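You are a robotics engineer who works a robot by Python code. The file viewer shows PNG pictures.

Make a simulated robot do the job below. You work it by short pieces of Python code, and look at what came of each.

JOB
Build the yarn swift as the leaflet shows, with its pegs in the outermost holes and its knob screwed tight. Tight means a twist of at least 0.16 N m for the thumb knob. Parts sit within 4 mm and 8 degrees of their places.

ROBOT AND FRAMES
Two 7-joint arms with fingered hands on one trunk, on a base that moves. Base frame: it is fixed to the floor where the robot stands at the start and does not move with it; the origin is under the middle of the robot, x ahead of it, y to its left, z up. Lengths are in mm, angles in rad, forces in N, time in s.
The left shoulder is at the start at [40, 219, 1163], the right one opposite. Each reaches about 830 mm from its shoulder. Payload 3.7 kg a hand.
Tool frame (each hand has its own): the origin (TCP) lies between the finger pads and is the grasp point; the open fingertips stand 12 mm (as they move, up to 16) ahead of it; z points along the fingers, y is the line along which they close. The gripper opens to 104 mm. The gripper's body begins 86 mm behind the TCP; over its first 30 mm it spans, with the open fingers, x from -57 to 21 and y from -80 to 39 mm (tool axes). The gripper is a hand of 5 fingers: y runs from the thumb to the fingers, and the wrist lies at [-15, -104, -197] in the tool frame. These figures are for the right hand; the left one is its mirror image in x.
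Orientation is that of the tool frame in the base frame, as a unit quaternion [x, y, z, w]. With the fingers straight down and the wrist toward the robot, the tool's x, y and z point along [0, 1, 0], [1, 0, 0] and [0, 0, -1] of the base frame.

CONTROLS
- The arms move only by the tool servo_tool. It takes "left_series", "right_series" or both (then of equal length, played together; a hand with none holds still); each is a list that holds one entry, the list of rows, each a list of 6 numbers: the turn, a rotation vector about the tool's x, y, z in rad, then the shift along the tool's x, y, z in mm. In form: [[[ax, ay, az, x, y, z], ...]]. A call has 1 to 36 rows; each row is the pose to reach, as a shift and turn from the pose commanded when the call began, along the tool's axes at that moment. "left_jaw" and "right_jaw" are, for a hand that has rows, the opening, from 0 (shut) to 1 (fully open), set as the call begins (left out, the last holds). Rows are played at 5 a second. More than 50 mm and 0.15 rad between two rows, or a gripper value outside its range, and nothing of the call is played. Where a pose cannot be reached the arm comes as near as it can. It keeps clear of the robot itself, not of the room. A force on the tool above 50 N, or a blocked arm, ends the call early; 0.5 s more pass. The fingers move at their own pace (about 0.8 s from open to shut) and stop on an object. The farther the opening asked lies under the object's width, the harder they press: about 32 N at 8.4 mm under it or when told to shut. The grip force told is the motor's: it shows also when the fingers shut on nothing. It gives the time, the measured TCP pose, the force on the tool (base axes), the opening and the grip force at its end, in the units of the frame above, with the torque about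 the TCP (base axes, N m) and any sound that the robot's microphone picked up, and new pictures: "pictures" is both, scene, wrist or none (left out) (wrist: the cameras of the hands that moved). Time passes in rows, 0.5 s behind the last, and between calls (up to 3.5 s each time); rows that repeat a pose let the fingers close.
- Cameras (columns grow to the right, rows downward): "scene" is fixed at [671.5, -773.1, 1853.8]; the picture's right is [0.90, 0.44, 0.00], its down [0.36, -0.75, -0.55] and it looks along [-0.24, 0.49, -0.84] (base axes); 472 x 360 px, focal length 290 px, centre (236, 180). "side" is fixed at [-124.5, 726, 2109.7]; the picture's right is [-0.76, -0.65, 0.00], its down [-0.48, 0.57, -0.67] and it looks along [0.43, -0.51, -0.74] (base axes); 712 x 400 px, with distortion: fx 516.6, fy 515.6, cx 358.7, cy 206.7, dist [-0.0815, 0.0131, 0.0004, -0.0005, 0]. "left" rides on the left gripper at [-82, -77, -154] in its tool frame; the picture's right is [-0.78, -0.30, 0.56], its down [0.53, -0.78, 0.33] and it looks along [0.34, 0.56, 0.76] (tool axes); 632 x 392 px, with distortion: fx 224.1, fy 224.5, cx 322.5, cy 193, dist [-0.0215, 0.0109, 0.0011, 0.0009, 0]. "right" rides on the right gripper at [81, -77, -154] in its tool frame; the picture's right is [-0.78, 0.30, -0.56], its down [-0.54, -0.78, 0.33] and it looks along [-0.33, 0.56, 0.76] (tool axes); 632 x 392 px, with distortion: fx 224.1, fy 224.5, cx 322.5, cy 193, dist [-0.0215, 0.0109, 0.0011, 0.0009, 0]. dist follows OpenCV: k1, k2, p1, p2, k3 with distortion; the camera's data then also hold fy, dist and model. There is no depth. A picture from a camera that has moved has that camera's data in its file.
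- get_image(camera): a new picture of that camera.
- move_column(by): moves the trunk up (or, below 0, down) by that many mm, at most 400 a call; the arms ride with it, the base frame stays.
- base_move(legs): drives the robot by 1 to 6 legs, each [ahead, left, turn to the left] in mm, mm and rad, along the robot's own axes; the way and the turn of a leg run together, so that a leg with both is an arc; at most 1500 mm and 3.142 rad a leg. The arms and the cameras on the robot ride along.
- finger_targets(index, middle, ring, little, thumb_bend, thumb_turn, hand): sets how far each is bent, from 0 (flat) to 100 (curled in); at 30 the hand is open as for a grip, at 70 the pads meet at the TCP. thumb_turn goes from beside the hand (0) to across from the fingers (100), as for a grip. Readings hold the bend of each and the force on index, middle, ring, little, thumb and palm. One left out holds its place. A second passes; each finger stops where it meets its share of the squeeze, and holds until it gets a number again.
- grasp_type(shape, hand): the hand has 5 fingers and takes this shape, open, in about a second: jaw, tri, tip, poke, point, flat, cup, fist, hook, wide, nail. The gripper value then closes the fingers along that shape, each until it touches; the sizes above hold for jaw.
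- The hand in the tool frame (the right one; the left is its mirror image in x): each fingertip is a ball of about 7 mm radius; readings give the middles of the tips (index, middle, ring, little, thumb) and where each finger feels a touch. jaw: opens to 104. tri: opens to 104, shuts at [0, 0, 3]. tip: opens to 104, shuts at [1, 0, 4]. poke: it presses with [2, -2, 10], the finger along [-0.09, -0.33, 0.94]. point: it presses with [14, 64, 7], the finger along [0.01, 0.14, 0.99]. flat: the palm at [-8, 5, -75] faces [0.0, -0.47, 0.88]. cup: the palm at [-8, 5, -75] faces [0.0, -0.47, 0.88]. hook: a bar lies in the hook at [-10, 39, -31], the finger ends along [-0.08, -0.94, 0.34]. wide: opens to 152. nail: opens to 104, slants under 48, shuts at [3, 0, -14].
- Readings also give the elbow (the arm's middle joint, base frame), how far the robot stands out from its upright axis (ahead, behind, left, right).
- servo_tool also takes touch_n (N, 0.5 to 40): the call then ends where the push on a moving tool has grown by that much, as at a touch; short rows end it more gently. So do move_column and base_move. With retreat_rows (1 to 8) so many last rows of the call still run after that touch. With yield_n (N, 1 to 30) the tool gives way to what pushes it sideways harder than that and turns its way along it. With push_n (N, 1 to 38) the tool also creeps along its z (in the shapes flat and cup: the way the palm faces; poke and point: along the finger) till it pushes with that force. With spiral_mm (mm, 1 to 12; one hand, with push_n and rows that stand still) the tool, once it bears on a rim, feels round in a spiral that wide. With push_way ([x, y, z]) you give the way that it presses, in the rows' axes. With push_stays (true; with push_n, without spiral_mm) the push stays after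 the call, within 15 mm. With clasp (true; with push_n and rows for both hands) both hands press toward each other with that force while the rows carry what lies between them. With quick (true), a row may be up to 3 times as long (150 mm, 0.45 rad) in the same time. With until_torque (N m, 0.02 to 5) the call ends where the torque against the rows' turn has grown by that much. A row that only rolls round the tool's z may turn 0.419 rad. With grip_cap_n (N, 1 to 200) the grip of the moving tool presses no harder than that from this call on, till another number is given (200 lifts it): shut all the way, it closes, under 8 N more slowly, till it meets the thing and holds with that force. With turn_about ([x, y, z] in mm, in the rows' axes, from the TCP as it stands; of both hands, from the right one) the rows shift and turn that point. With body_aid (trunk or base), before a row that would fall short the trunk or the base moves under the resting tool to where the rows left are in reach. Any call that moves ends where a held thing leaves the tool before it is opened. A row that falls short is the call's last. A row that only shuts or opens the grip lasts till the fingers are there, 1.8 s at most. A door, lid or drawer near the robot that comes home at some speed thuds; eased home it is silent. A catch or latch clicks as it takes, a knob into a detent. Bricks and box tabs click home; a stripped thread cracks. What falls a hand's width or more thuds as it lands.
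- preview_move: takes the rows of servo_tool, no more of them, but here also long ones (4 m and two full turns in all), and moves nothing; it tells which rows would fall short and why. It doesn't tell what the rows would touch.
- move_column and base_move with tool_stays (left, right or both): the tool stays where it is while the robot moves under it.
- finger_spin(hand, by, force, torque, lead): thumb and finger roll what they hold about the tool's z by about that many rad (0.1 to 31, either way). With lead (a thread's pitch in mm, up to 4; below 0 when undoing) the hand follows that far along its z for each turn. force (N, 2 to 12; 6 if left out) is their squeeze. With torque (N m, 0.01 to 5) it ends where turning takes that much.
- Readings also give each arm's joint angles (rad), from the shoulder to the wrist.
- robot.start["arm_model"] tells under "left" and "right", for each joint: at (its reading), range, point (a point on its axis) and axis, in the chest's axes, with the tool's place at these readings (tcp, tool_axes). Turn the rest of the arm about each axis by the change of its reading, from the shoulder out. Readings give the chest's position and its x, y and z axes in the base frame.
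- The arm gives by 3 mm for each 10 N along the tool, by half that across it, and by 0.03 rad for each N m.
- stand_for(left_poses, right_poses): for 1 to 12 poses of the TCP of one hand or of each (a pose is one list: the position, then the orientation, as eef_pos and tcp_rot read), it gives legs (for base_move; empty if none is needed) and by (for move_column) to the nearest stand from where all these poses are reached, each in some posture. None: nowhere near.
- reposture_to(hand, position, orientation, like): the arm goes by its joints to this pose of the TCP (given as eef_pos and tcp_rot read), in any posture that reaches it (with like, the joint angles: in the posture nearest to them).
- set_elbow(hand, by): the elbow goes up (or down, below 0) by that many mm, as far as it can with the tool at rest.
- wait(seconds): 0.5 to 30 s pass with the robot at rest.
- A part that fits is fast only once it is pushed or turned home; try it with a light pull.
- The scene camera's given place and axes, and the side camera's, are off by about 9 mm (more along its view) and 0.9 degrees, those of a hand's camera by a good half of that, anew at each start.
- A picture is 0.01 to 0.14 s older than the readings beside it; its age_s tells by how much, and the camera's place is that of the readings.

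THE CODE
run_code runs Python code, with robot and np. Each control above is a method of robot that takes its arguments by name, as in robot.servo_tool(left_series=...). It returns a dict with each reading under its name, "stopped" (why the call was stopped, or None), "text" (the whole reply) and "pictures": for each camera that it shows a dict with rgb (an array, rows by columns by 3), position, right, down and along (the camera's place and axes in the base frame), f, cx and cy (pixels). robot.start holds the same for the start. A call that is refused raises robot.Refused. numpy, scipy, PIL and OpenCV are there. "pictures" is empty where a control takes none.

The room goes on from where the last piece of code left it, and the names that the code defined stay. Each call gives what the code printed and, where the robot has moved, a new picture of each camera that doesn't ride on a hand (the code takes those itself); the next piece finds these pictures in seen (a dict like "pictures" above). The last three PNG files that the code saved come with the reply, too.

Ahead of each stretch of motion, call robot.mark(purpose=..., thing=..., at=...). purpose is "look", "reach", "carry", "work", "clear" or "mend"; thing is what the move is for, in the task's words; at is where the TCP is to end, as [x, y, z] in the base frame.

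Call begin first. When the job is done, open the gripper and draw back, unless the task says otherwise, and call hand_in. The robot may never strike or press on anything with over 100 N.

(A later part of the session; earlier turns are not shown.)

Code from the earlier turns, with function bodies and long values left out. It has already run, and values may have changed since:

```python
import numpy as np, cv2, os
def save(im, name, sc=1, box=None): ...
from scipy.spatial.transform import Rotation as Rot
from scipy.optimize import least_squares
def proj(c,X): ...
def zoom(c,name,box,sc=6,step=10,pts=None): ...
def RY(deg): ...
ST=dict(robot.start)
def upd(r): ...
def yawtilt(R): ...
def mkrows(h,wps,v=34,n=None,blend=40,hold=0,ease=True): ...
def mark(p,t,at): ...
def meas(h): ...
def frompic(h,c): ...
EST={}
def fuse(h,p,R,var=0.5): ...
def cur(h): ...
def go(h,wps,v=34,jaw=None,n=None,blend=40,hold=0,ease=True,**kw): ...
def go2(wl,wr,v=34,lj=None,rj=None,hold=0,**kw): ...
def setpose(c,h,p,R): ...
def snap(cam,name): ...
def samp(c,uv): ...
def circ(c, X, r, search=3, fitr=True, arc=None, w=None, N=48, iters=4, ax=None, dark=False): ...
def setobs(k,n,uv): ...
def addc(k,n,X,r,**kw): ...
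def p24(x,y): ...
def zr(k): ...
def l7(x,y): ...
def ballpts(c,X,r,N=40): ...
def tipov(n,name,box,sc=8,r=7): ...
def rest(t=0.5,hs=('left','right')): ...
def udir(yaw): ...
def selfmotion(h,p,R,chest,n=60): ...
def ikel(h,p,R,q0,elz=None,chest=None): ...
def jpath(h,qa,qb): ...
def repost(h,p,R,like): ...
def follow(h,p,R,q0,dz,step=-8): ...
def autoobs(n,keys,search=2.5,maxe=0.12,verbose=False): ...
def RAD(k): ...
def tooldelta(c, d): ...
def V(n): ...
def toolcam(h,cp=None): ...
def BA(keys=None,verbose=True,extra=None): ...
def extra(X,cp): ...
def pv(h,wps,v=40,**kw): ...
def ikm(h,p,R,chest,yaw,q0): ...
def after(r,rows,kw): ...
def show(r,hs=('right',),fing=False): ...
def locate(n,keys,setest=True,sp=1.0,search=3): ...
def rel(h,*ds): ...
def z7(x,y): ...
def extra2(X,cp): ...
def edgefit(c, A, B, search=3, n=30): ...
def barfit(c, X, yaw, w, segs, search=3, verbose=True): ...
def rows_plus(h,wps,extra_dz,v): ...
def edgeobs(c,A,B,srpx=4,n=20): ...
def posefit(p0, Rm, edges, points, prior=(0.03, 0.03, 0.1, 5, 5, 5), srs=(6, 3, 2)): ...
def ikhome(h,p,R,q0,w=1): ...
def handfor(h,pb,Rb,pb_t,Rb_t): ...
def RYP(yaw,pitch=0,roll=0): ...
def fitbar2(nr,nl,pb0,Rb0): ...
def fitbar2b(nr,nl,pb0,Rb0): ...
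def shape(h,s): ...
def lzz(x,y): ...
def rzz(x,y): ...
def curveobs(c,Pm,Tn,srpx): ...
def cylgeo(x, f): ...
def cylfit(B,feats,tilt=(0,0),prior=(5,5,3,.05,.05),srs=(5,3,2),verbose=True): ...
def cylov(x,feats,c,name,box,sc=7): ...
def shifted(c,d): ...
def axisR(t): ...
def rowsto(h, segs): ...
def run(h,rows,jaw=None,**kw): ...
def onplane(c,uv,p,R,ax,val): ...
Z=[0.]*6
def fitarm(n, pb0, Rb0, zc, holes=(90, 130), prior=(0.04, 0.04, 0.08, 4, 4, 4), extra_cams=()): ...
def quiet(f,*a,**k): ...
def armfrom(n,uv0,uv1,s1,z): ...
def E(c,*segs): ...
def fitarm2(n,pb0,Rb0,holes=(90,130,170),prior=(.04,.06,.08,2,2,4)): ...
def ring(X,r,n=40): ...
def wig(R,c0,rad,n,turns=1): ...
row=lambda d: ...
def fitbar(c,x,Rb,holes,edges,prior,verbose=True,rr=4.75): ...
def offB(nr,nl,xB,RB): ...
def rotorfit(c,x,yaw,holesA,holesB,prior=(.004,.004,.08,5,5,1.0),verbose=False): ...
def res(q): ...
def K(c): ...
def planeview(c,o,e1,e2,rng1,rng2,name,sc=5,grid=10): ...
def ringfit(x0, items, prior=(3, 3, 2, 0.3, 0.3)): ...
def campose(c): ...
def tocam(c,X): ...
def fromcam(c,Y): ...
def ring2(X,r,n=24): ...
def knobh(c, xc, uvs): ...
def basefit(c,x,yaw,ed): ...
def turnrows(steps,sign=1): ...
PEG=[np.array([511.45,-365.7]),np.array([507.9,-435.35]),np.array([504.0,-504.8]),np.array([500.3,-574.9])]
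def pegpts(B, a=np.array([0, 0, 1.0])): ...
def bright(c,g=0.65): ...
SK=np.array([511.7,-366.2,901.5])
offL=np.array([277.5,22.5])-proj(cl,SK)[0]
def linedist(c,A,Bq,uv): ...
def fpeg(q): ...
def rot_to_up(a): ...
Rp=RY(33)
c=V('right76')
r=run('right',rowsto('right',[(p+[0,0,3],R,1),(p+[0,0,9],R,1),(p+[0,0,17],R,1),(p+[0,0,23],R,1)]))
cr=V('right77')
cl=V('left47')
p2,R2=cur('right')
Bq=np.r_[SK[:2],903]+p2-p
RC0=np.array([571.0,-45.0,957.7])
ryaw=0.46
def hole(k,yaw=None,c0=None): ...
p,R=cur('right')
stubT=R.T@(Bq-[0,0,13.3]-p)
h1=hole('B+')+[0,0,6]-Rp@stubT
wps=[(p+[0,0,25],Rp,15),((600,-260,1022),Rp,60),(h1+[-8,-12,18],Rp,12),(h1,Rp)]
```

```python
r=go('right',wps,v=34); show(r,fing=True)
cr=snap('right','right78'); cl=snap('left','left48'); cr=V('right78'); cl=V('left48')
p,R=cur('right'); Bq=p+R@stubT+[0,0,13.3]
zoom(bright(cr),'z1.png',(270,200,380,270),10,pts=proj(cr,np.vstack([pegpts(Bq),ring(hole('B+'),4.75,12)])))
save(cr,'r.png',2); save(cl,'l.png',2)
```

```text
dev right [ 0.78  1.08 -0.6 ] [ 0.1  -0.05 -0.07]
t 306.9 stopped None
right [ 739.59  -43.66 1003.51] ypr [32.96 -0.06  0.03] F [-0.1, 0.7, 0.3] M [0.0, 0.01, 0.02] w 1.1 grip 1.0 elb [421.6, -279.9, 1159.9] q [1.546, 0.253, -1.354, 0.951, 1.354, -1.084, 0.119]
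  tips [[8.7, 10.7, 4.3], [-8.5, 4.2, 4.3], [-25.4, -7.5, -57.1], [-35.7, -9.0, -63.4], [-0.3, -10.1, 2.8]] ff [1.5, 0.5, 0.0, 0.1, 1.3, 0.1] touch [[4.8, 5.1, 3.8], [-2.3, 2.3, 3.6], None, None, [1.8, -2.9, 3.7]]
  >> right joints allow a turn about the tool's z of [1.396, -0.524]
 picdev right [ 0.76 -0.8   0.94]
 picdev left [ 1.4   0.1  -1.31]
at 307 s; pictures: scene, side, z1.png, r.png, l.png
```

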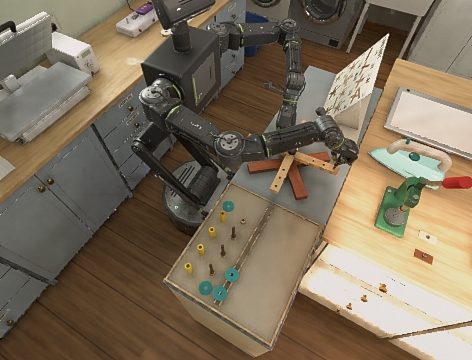

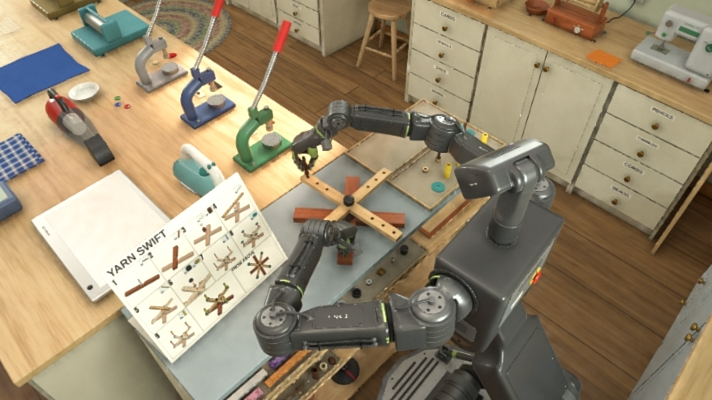

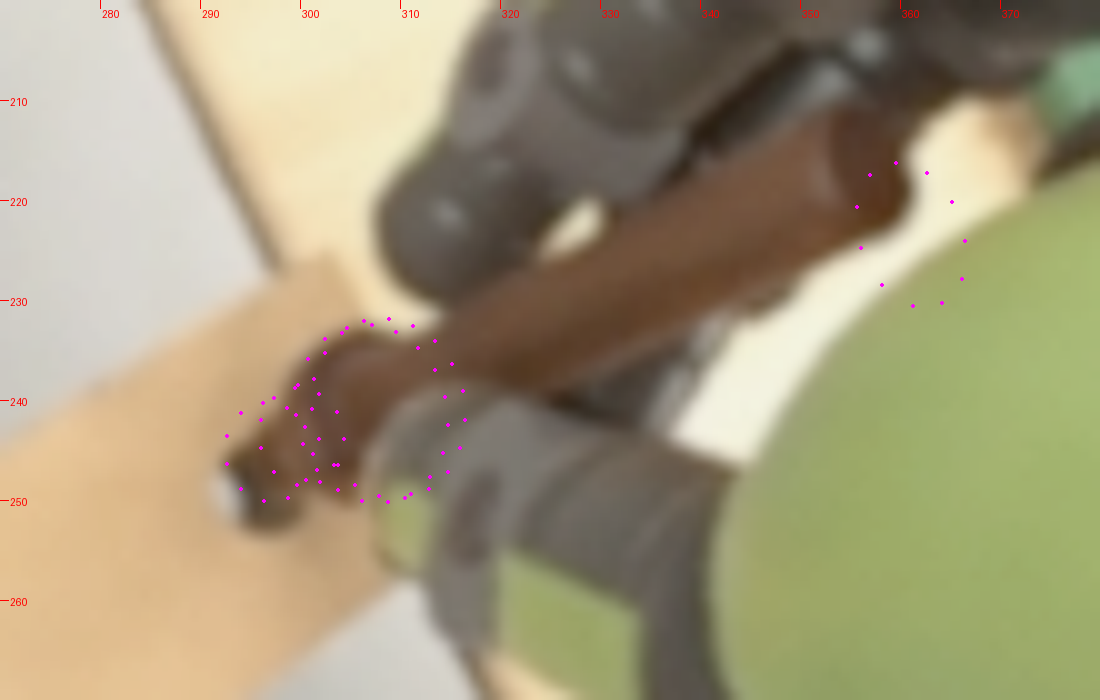

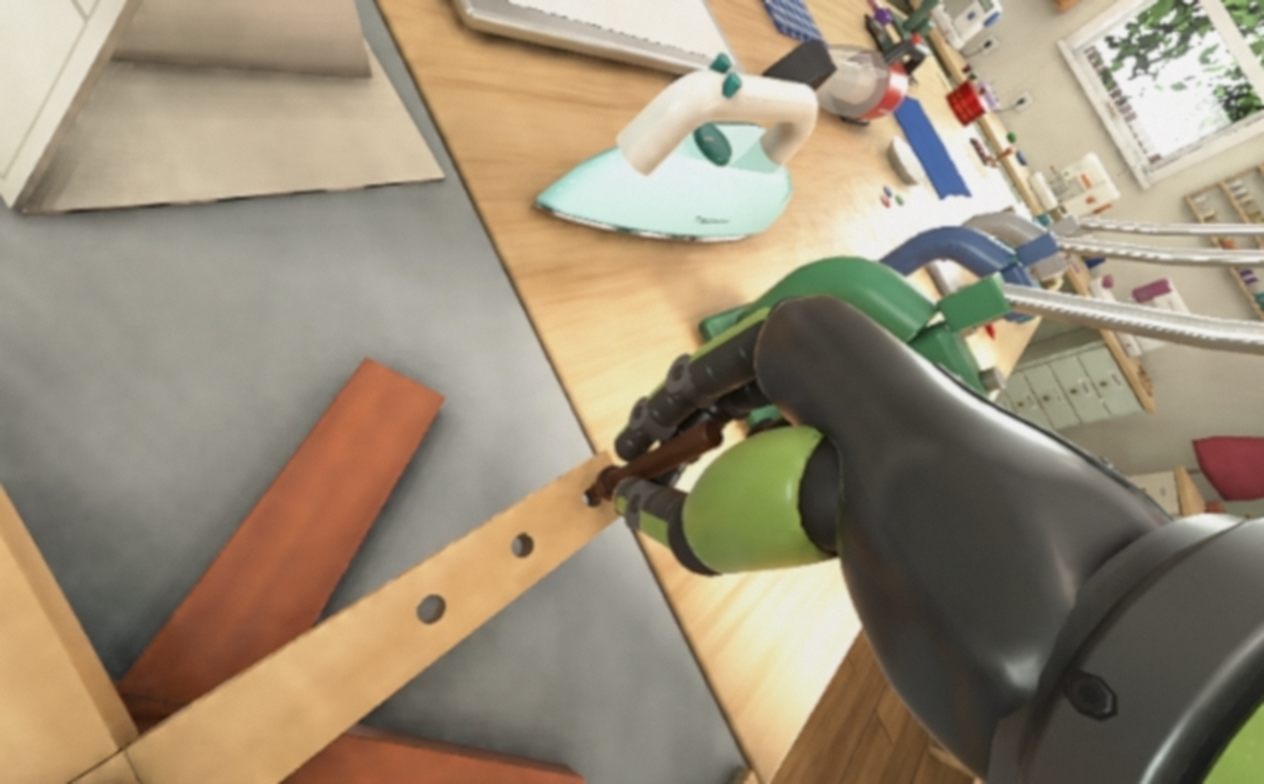

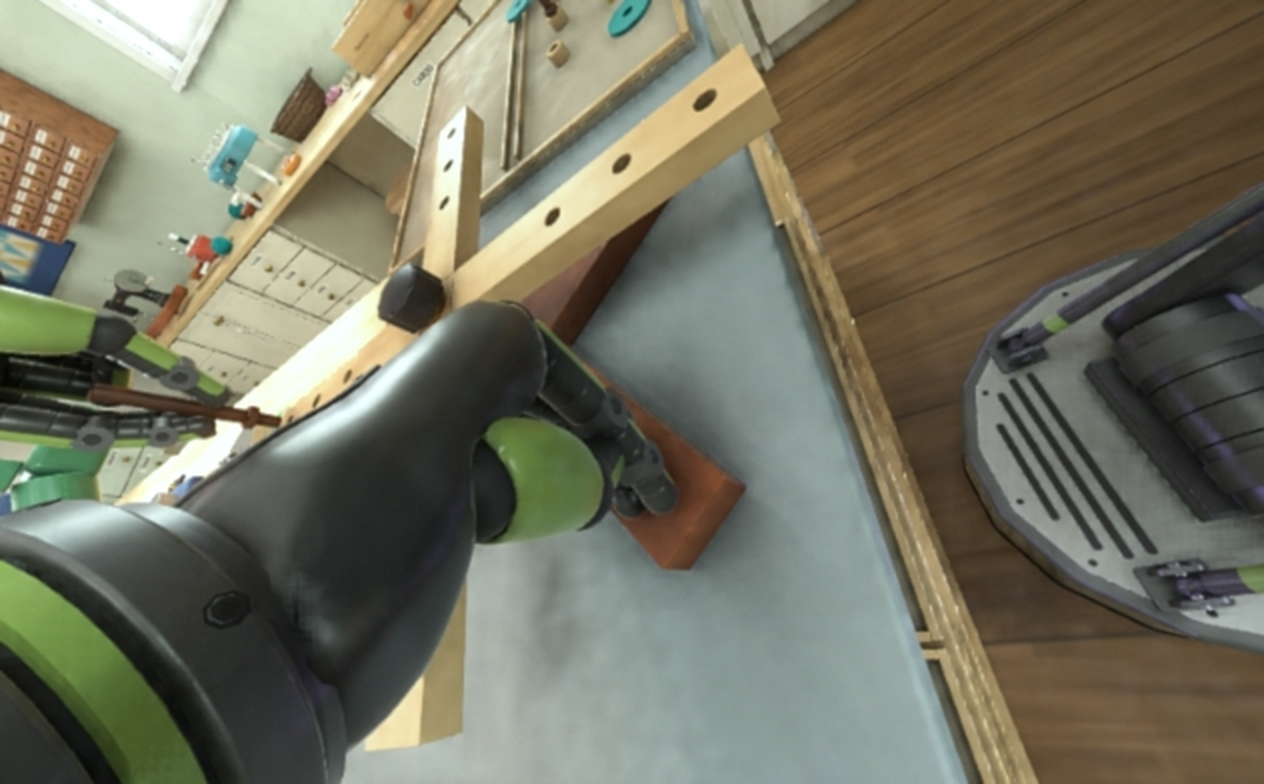

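```python
xr,Rr,n=rotorfit(cr,RC0+[-1,-2.5,0],0.3,(),(-90,-130),prior=(.003,.003,.02,4,4,.7),verbose=True); print(xr,yawtilt(Rr),n)
print([circ(cr,xr+Rr@[0,s,0],4.75,search=2,arc=([(20,160)] if s==170 else None),fitr=False)[0] for s in (90,130,170)],xr+Rr@[0,170,0])
zoom(bright(cl),'z2.png',(35,175,185,230),8,pts=proj(cl,np.vstack([pegpts(Bq)]+[ring(RC0+RY(ryaw)@[0,s,0],4.75,8) for s in (90,130,170)])))
```

```text
p (0, 90, 0) [-0.01  0.  ]
  p (0, 130, 0) [ 0.01 -0.  ]
[568.82 -45.77 957.37] [-0.07  0.05 -0.  ] 2
[array([658.87, -45.91, 957.29]), array([698.85, -45.95, 957.26]), array([740.41, -45.74, 957.22])] [738.82 -45.97 957.22]
at 307 s; pictures: z2.png
```

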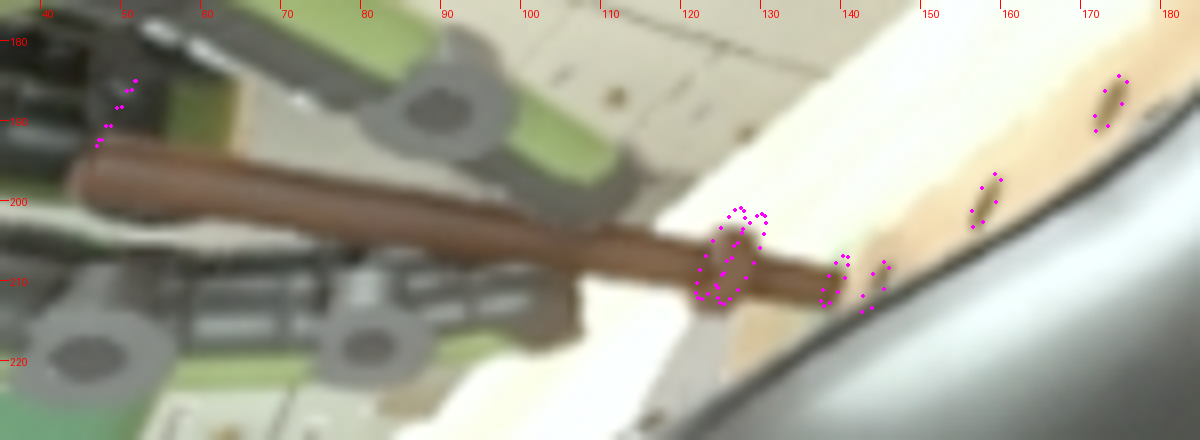

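```python
H=xr+Rr@[0,170,0]
oL=np.mean([np.array(uv)-proj(cl,xr+Rr@[0,s,0])[0] for uv,s in (((174,188),90),((158.3,200.3),130),((144.9,210.3),170))],axis=0); print(oL)
def pegsolve(obs,B0,Gc=None):
    # obs: (cam, height along the peg, uv, sigma, kind) kind 'p' point / 'l' on the axis line
    def f(q):
        B=q[:3]; a=np.r_[q[3:],1.]; a/=np.linalg.norm(a); o=[]
        for c,h,uv,sg,kind in obs:
            if kind=='p': o+=list((proj(c,B+h*a)[0]-uv)/sg)
            else: o.append(linedist(c,B+(h-10)*a,B+(h+10)*a,uv)/sg)
        o+=list((B-B0)/[5,5,1.5])
        if Gc is not None:
            G,sg=Gc; w=G-B; w=w-a*(w@a); o+=list(w/sg)
        return np.array(o)
    s=least_squares(f,np.r_[B0,0,0],x_scale=[1,1,1,.02,.02]); a=np.r_[s.x[3:],1.]; return s.x[:3],a/np.linalg.norm(a),np.round(s.fun,1)
A_=np.array
obs=[(cr,71,A_([356.8,216.5]),.5,'p'),(cr,40,A_([330,229.7]),.4,'l'),(cr,55,A_([345,222.2]),.4,'l'),(cr,1.5,A_([306.5,241.5]),.7,'p'),(cr,-13,A_([298.5,245.8]),1.,'p'),
     (cl,71,A_([46,197])-oL,.7,'p'),(cl,1.5,A_([125.7,208.3])-oL,.4,'p'),(cl,-13,A_([139.5,210.6])-oL,.4,'p')]
BP,aP,e=pegsolve(obs,Bq); print(BP,aP,np.degrees(np.arccos(aP[2])),e); print('stub-hole',BP-13*aP-H, 'grip pt in tool',R.T@(BP+24*aP-p))
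zoom(bright(cr),'z1.png',(270,200,380,270),10,pts=proj(cr,np.vstack([pegpts(BP,aP),ring(H,4.75,12)])))
```

```text
[-1.21  1.68]
[739.64 -43.16 976.64] [0.04 0.08 1.  ] 4.8566248667648395 [ 0.2 -1.  -0.1  0.3 -0.4  0.5  0.3 -0.1  1.  -2.2  1.   0.3 -1.3 -0.1 -0.4  0.  -0.3]
stub-hole [0.34 1.81 6.46] grip pt in tool [1.81 1.97 3.27]
at 307 s; pictures: z1.png
```

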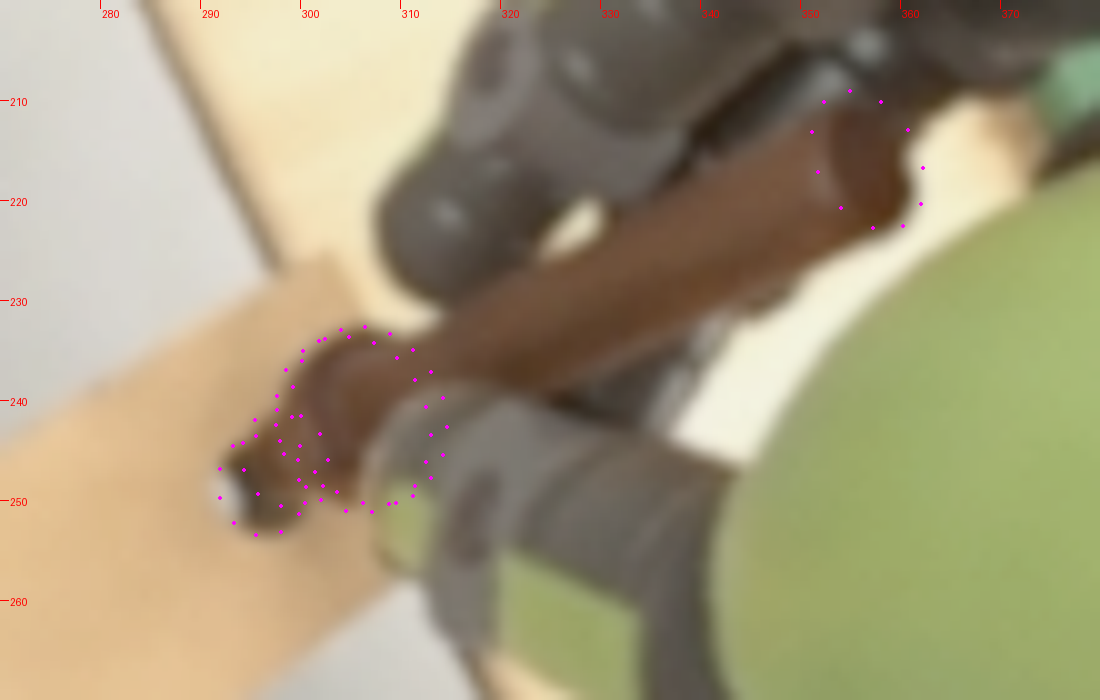

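```python
Rd=rot_to_up(aP); e=BP-13*aP; et=H+[0,0,3.5]
p1=et+Rd@(p-e); R1=Rd@R
r=run('right',rowsto('right',[(p1,R1,2),(p1+[0,0,-18],R1,6)]),touch_n=2.5); show(r,fing=True)
cr=snap('right','right79'); cl=snap('left','left49'); cr=V('right79'); cl=V('left49')
zoom(bright(cr),'z1.png',(270,200,380,270),10,pts=proj(cr,pegpts(H)))
zoom(bright(cl),'z2.png',(35,175,185,230),8,pts=proj(cl,pegpts(H))+oL)
```

```text
dev right [-0.74  0.9  -0.65] [0.02 0.25 0.24]
t 309.0 stopped None
right [737.84 -48.56 982.58] ypr [32.98 -4.15  2.6 ] F [0.3, -0.3, -0.2] M [0.01, 0.0, -0.01] w 1.0 grip 0.7 elb [414.5, -303.7, 1140.7] q [1.497, 0.337, -1.374, 1.056, 1.365, -0.97, 0.157]
  tips [[9.3, 9.8, 4.0], [-8.8, 4.6, 3.7], [-24.9, -6.9, -57.5], [-36.0, -8.4, -62.7], [-0.3, -10.1, 2.8]] ff [1.3, 0.6, 0.0, 0.0, 0.9, 0.1] touch [[5.7, 4.6, 4.7], [-3.7, 3.7, 4.5], None, None, [1.5, -3.6, 4.0]]
  >> right joints allow a turn about the tool's z of [1.571, -0.698]
 picdev right [-1.21 -0.94  0.14]
 picdev left [ 1.25  0.08 -1.15]
at 309 s; pictures: scene, side, z1.png, z2.png
```

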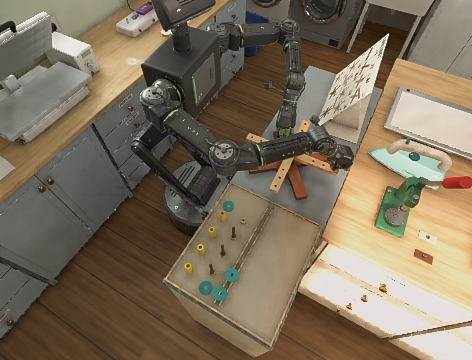

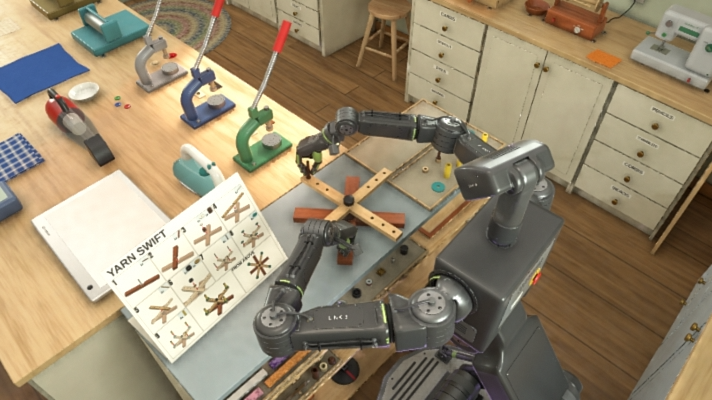

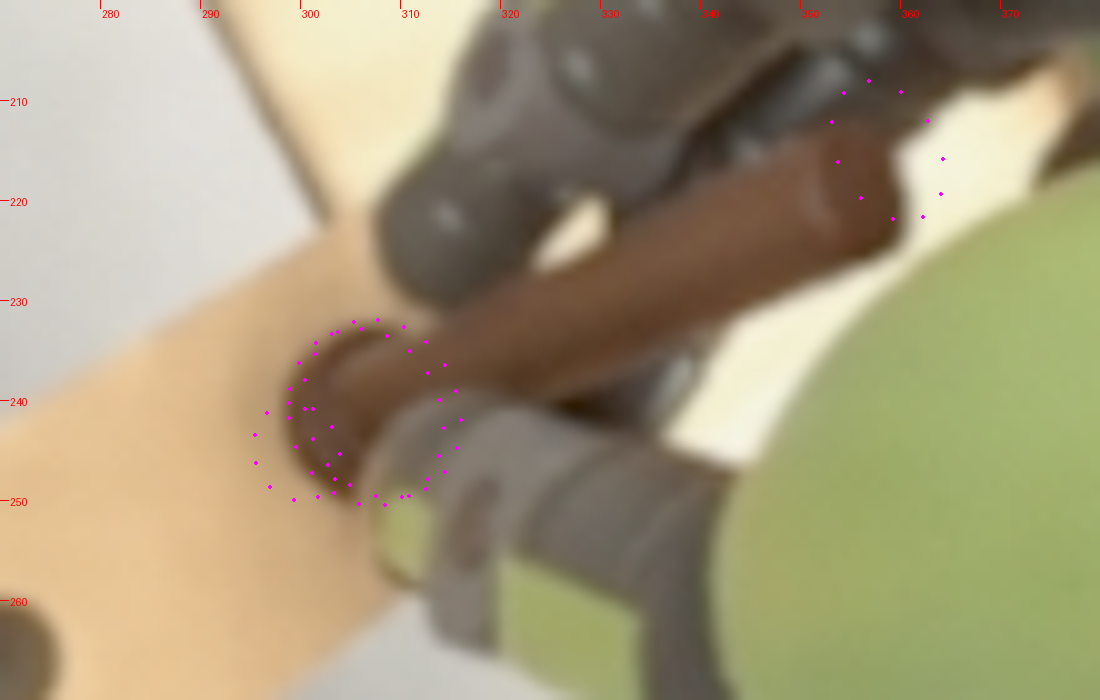

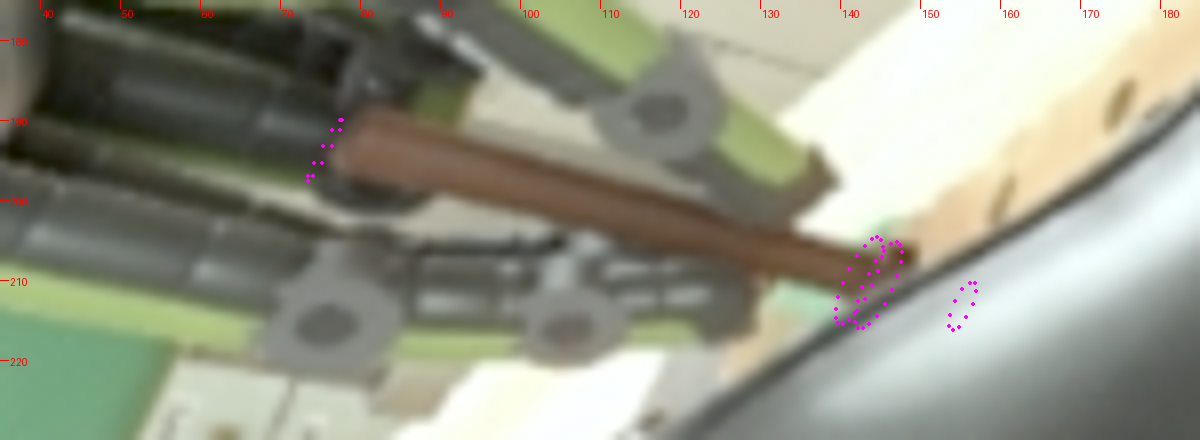

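```python
p,R=cur('right'); C0=np.r_[xr[:2],0]
def swing(p,C,deg): return C+Rot.from_euler('z',deg,degrees=True).apply(p-C)
us=np.array([.05,.16,.32,.5,.68,.84,.95,1.])
rows=rowsto('right',[(swing(p,C0,-9.2*u)+[0,0,.6*u],R,1) for u in us])
mark('work','arms',list(swing(p,C0,-9.2)))
r=run('right',rows,touch_n=3); show(r,('left','right'),fing=False); print(ST['right_fingertips'],ST['right_finger forces'])
cr=snap('right','right80'); cl=snap('left','left50'); cr=V('right80'); cl=V('left50')
save(cr,'r.png',2); save(cl,'l.png',2)
```

```text
dev right [-0.64  0.9   1.09] [0.07 0.13 0.14]
t 311.1 stopped None
left [482.72  68.4  908.73] ypr [-80.01  -0.31   0.61] F [0.2, -3.9, 12.6] M [0.04, -0.27, -0.09] w 0.0 grip 32.0 elb [340.8, 436.0, 1134.9] q [1.463, 0.813, -1.623, 1.97, 1.623, -0.841, -0.311]
right [734.82 -75.53 983.42] ypr [33.04 -4.06  2.6 ] F [0.2, -0.4, 0.4] M [0.02, -0.01, 0.0] w 2.3 grip 0.7 elb [408.7, -326.2, 1139.5] q [1.487, 0.405, -1.354, 1.107, 1.377, -0.981, 0.129]
  >> left_still pressing with 12
  >> right joints allow a turn about the tool's z of [1.745, -0.698]
[[7.9, 8.1, 4.0], [-9.0, 8.5, 3.5], [-24.5, -6.7, -56.3], [-36.0, -8.4, -62.7], [-0.4, -9.1, 3.3]] [0.0, 0.0, 0.0, 0.1, 0.1, 0.1]
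 picdev right [-0.02 -0.96 -0.53]
 picdev left [ 1.11  0.2  -1.07]
at 312 s; pictures: scene, side, r.png, l.png
```

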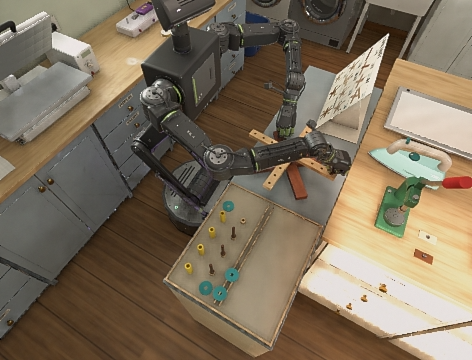

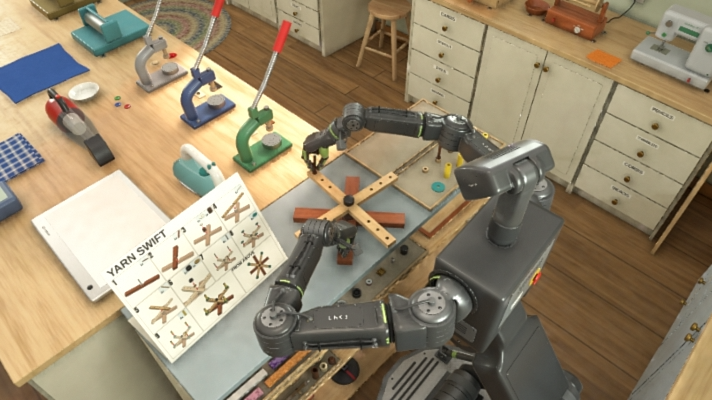

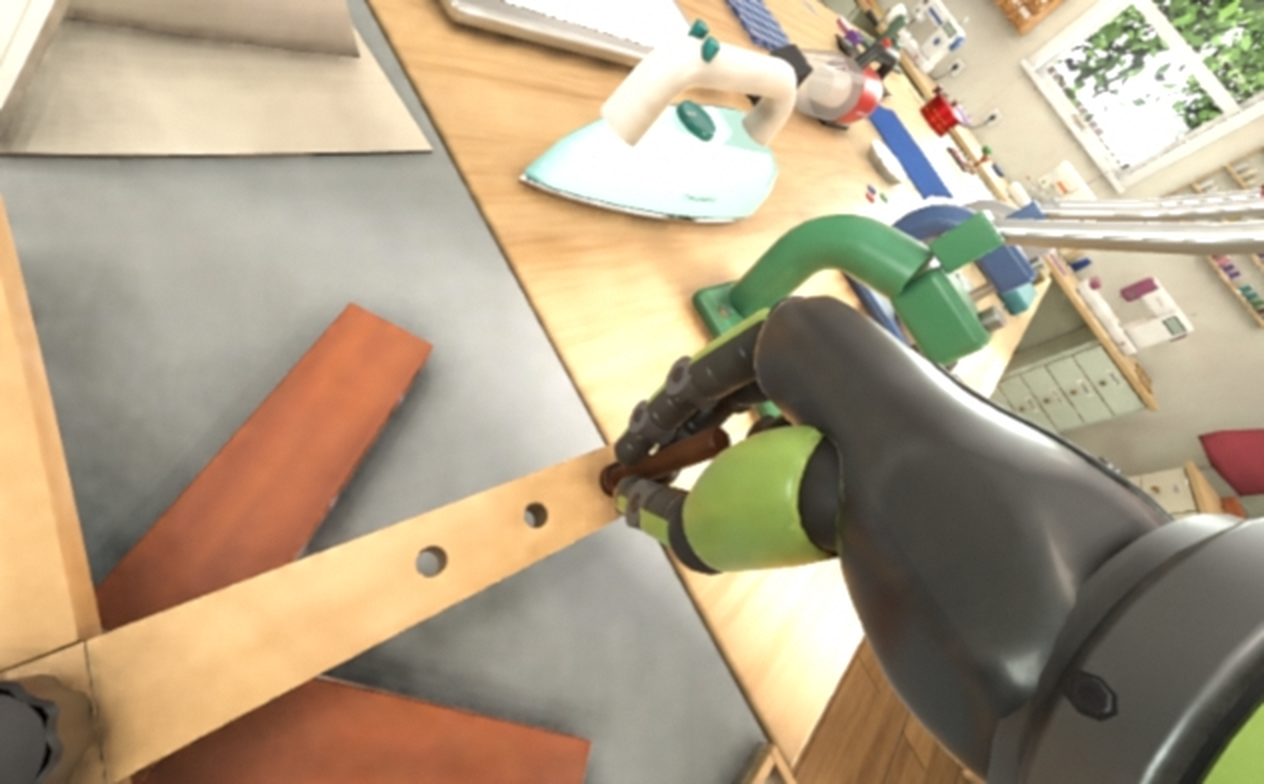

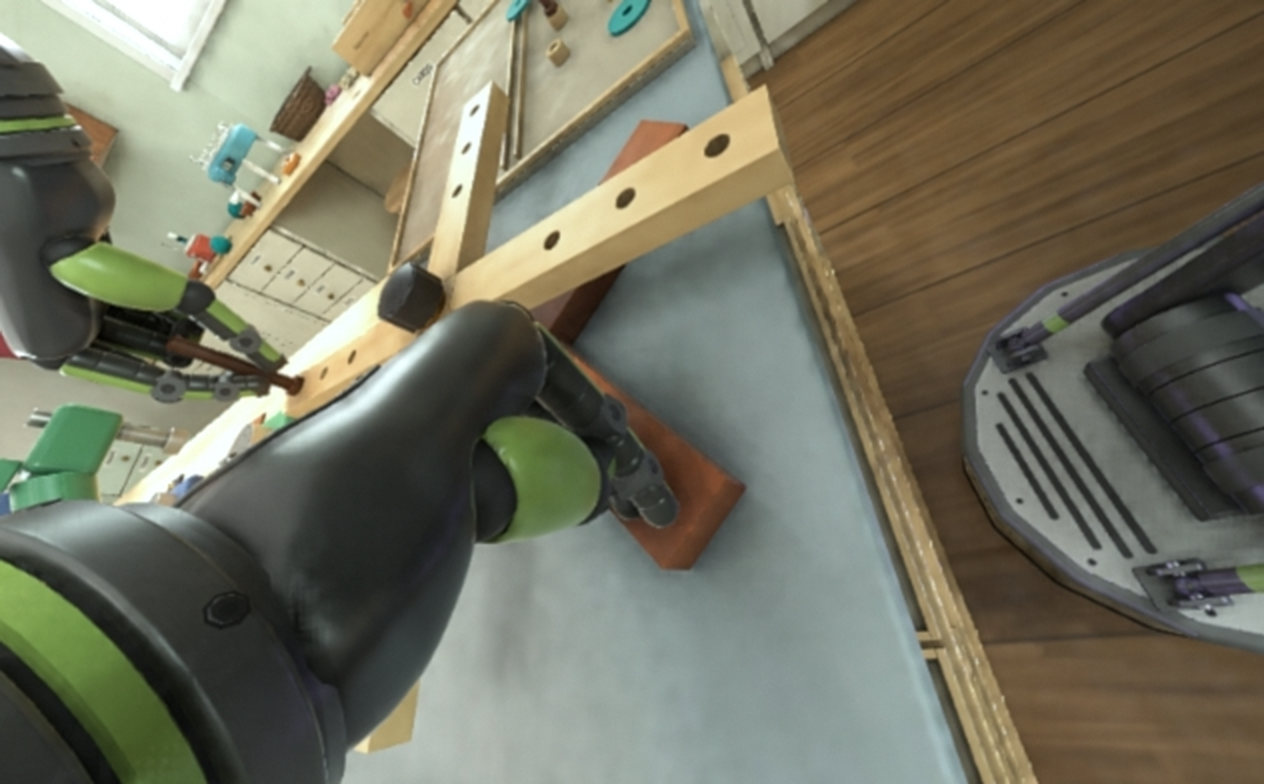

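```python
xr2,Rr2=fitbar(cr,np.array([569.3,-45.7,957.3]),RY(-9.2-90),(90,130),[((30,16,0),(160,16,0)),((30,-16,0),(160,-16,0))],(.01,.02,.04,3,3,1.5)); print(xr2,yawtilt(Rr2))
xb,Rb=posefit(np.r_[xr2[:2],901.8],RY(-53.9),E(cr,((60,22),(165,22)),((70,-22),(165,-22)),((170,-18),(170,18))),[],prior=(.004,.004,.05,2,2,1.0),srs=(5,3,2)); print(xb,yawtilt(Rb))
xl,Rl_,n=rotorfit(cl,(570,-45,957.5),-9,(-90,-130,-170),(90,130,170,-90,-130),prior=(.02,.02,.05,4,4,2),verbose=True); print(xl,yawtilt(Rl_),n)
Hl=xl+Rl_@[0,170,0]
zoom(bright(cl),'z2.png',(75,160,185,215),10,pts=proj(cl,pegpts(Hl)))
zoom(bright(cl),'z1.png',(135,175,175,210),24)
```

```text
e [30. 16.  0.] [160.  16.   0.] 20 -0.05 0.11
  e [ 30. -16.   0.] [160. -16.   0.] 20 0.03 0.08
  p (90, 0, 0) [-0.01  0.01]
  p (130, 0, 0) [ 0.   -0.02]
[569.65 -44.77 958.13] [-99.29   0.03  -0.32]
  e [60. 22.  0.] [165.  22.   0.] 20 -0.19 0.56
  e [ 70. -22.   0.] [165. -22.   0.] 20 0.12 0.2
  e [170. -18.   0.] [170.  18.   0.] 20 0.0 0.05
[570.11 -46.76 903.61] [-53.15   0.02   0.04]
  p (-90, 0, 0) [0.11 0.15]
  p (-130, 0, 0) [ 0.08 -0.02]
  p (-170, 0, 0) [-0.05 -0.19]
  p (0, -90, 0) [0.39 0.01]
  p (0, -130, 0) [ 0.   -0.01]
  p (0, -170, 0) [-0.41 -0.01]
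  p (0, 90, 0) [-0.12  0.95]
[571.08 -43.39 957.77] [-8.49 -0.01 -0.4 ] 7
at 312 s; pictures: z2.png, z1.png
```

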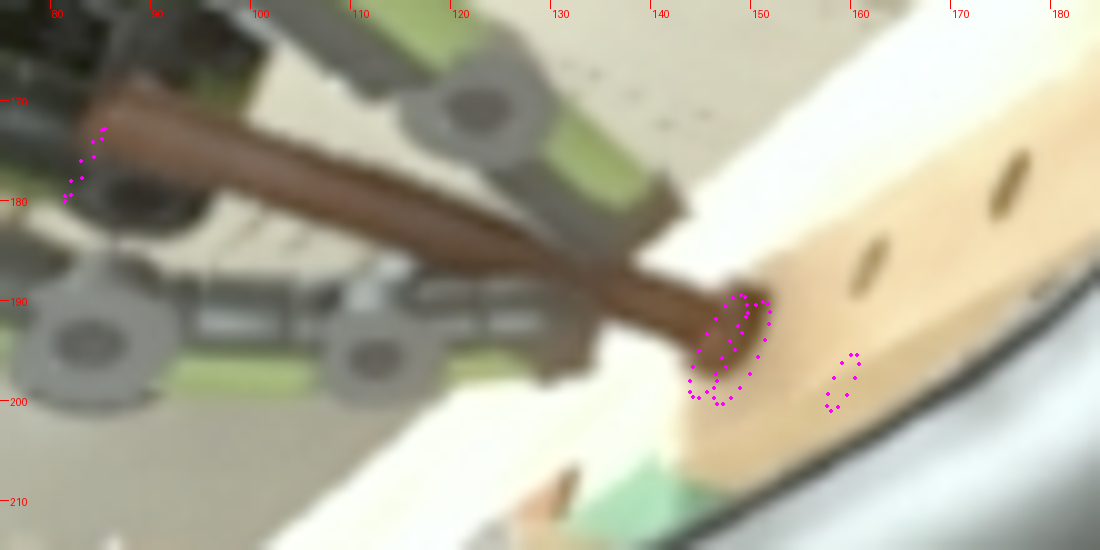

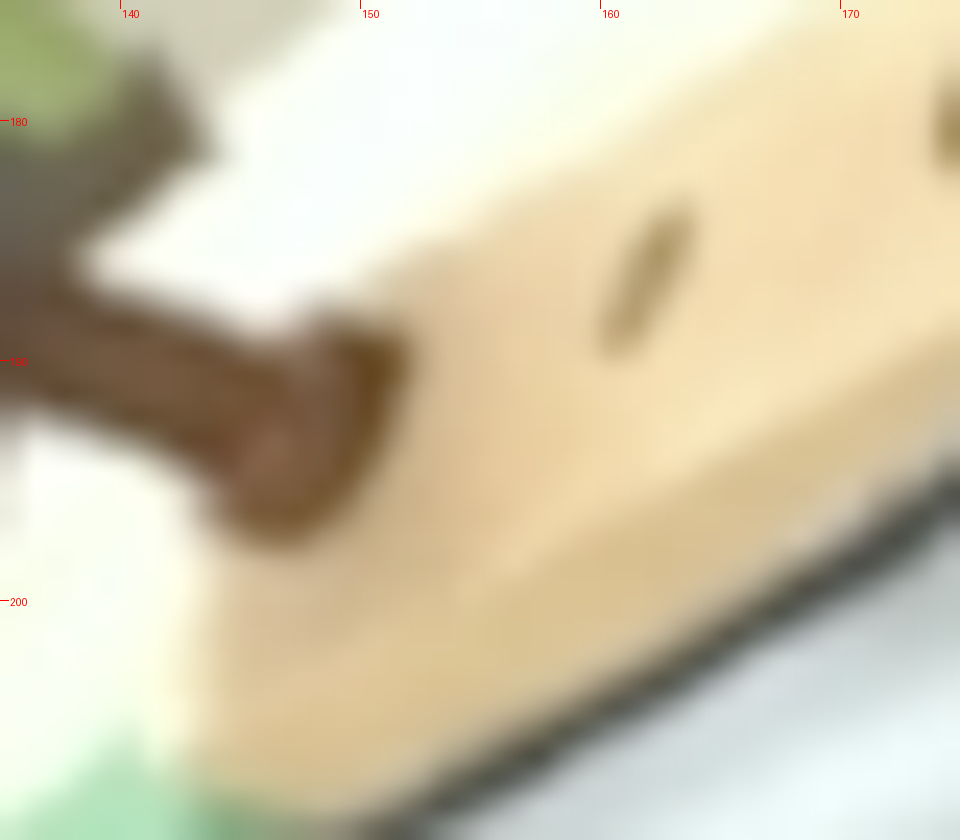

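```python
RC0=np.array([570.2,-45.0,957.7]); ryaw=-9.1
p,R=cur('right'); pl,Rl=cur('left')
mark('clear','peg',list(p+[0,0,65]))
rl=rowsto('left',[(pl+[0,0,6],Rl,1),(pl+[0,0,14],Rl,1),(pl+[0,0,30],Rl,1)])
r=after(upd(robot.servo_tool(left_series=[rl],right_series=[[Z]*3],right_jaw=0.26)),{'left':rl,'right':[Z]*3},{}); show(r,('left','right'))
c=snap('right','right81'); zoom(bright(V('right81')),'z1.png',(270,200,380,270),10)
p,R=cur('right'); pl,Rl=cur('left')
g=np.r_[PEG[1],930.]-Rp@[-0.3,1.8,0]
wr=[(p+[0,0,72],R,12),((560,-370,1040),Rp,60),(g+[0,0,92],Rp,18),(g,Rp)]
wl=[(pl+[-5,15,70],Rl,30),((385,290,1080),RY(-62))]
print(rows_plus('right',wr,3,36),pv('left',wl))
```

```text
dev left [-1.26  4.68 -8.7 ] [0.33 0.59 0.23]
 dev right [-0.01  1.08  0.26] [-0.17  0.09 -0.16]
t 312.8 stopped None
left [481.61  73.08 929.94] ypr [-79.79   0.1    0.13] F [-0.2, 0.2, -0.7] M [0.02, 0.02, 0.0] w 0.0 grip 31.8 elb [341.7, 442.1, 1144.0] q [1.501, 0.822, -1.59, 1.983, 1.672, -0.899, -0.297]
right [734.81 -75.52 983.38] ypr [33.01 -4.    2.57] F [0.3, -0.7, 0.6] M [0.02, -0.03, 0.01] w 27.1 grip 0.0 elb [408.5, -326.8, 1140.6] q [1.487, 0.408, -1.356, 1.11, 1.375, -0.983, 0.133]
  >> left joints allow a turn about the tool's z of [2.967, -2.793]
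  >> right joints allow a turn about the tool's z of [1.745, -0.698]
 picdev right [-0.08  0.85 -0.31]
('every row is in reach', 20) every row is in reach
at 313 s; pictures: scene, side, z1.png
```

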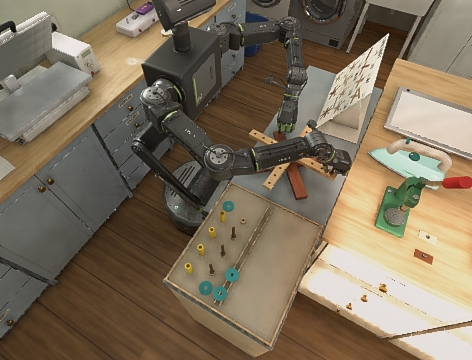

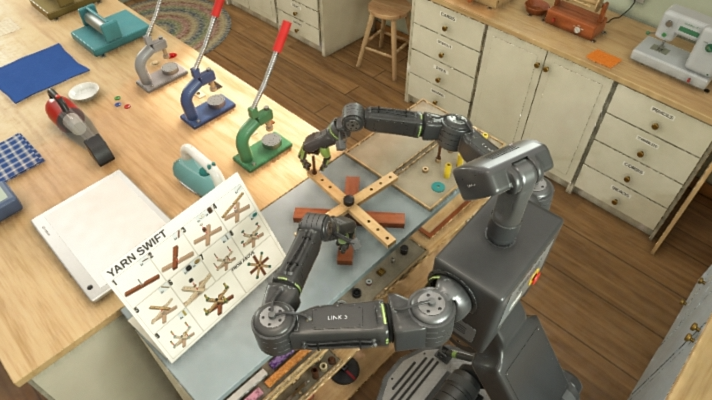

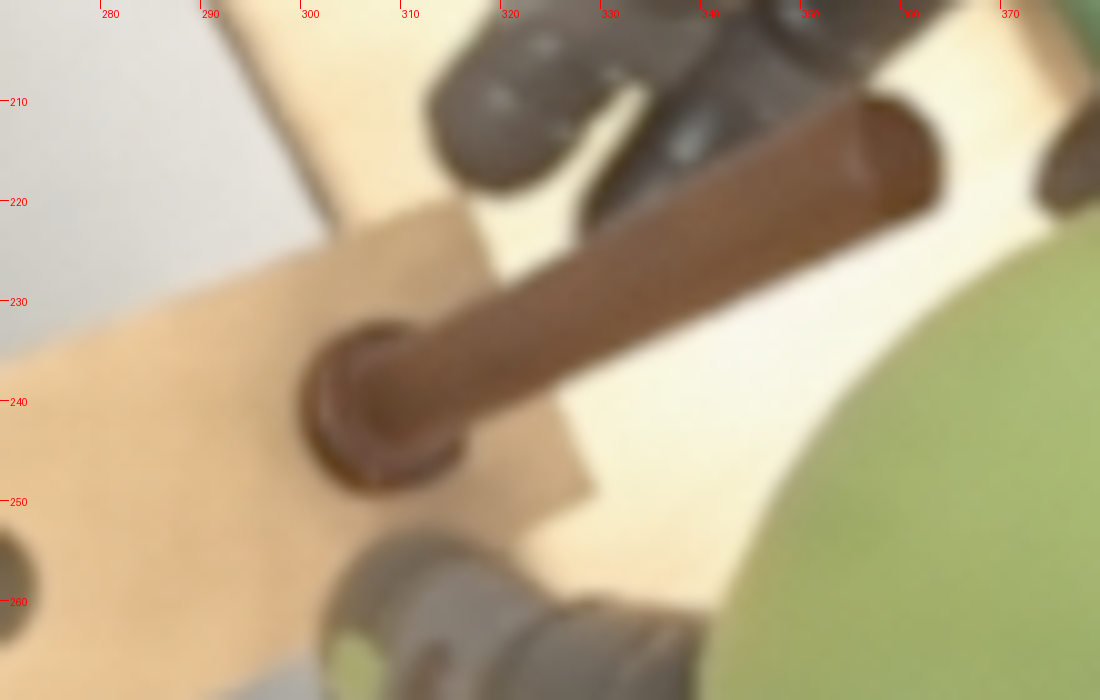

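```python
EST['left']['p']=np.array([481.3,74.5,926.])
pl,Rl=cur('left')
wr=[(p+[0,0,100],R,30),((560,-370,1055),Rp,60),(g+[0,0,105],Rp,25),(g,Rp)]
rows=np.array(mkrows('right',wr,36)); P_=np.array([p+R@rw[3:] for rw in rows]); print(np.round(P_[:6]-p,1),np.round(P_[-7:]-g,1))
mark('reach','peg',list(g))
r=go2(wl,wr,v=36,lj=0.5); show(r,('left','right'))
c=snap('right','right82'); c=V('right82')
zoom(bright(c),'z1.png',(280,190,400,280),8,pts=proj(c,pegpts(np.r_[PEG[1],903])))
c=snap('left','left51'); save(c,'l.png',2)
```

```text
[[  0.    0.    7.9]
 [  0.    0.   27.1]
 [  0.    0.   57.6]
 [ -3.   -5.1  90.2]
 [-19.2 -32.4  96.9]
 [-36.4 -61.4  94.1]] [[ 33.5  41.3 117.3]
 [ 12.8  15.7 109.5]
 [  0.2   0.2  84.7]
 [  0.    0.   50.9]
 [  0.    0.   22.6]
 [  0.    0.    5.7]
 [  0.    0.    0. ]]
 dev left [ 2.1 -0.5  2.6] [-0.08  0.33 -0.34]
 dev right [-0.03 -0.12 -0.5 ] [ 0.04 -0.41 -0.23]
t 318.5 stopped None
left [ 386.35  289.68 1081.68] ypr [-62.23   0.06  -0.22] F [0.0, -0.4, -0.4] M [0.01, -0.01, 0.04] w 13.2 grip 0.1 elb [123.5, 536.3, 1169.5] q [1.758, 1.587, -1.309, 2.18, 2.11, -1.349, -0.424]
right [ 506.21 -436.14  929.76] ypr [32.87 -0.2  -0.1 ] F [-1.0, 0.6, -0.3] M [-0.01, 0.01, -0.01] w 27.1 grip 0.1 elb [134.8, -534.1, 1161.8] q [1.173, 1.553, -1.285, 1.726, 1.859, -0.873, -0.529]
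  >> left joints allow a turn about the tool's z of [2.793, -1.047]
  >> right joints allow a turn about the tool's z of [3.142, -2.618]
 picdev right [ 0.39 -1.11  0.03]
 picdev left [ 1.03 -0.34  0.93]
at 319 s; pictures: scene, side, z1.png, l.png
```

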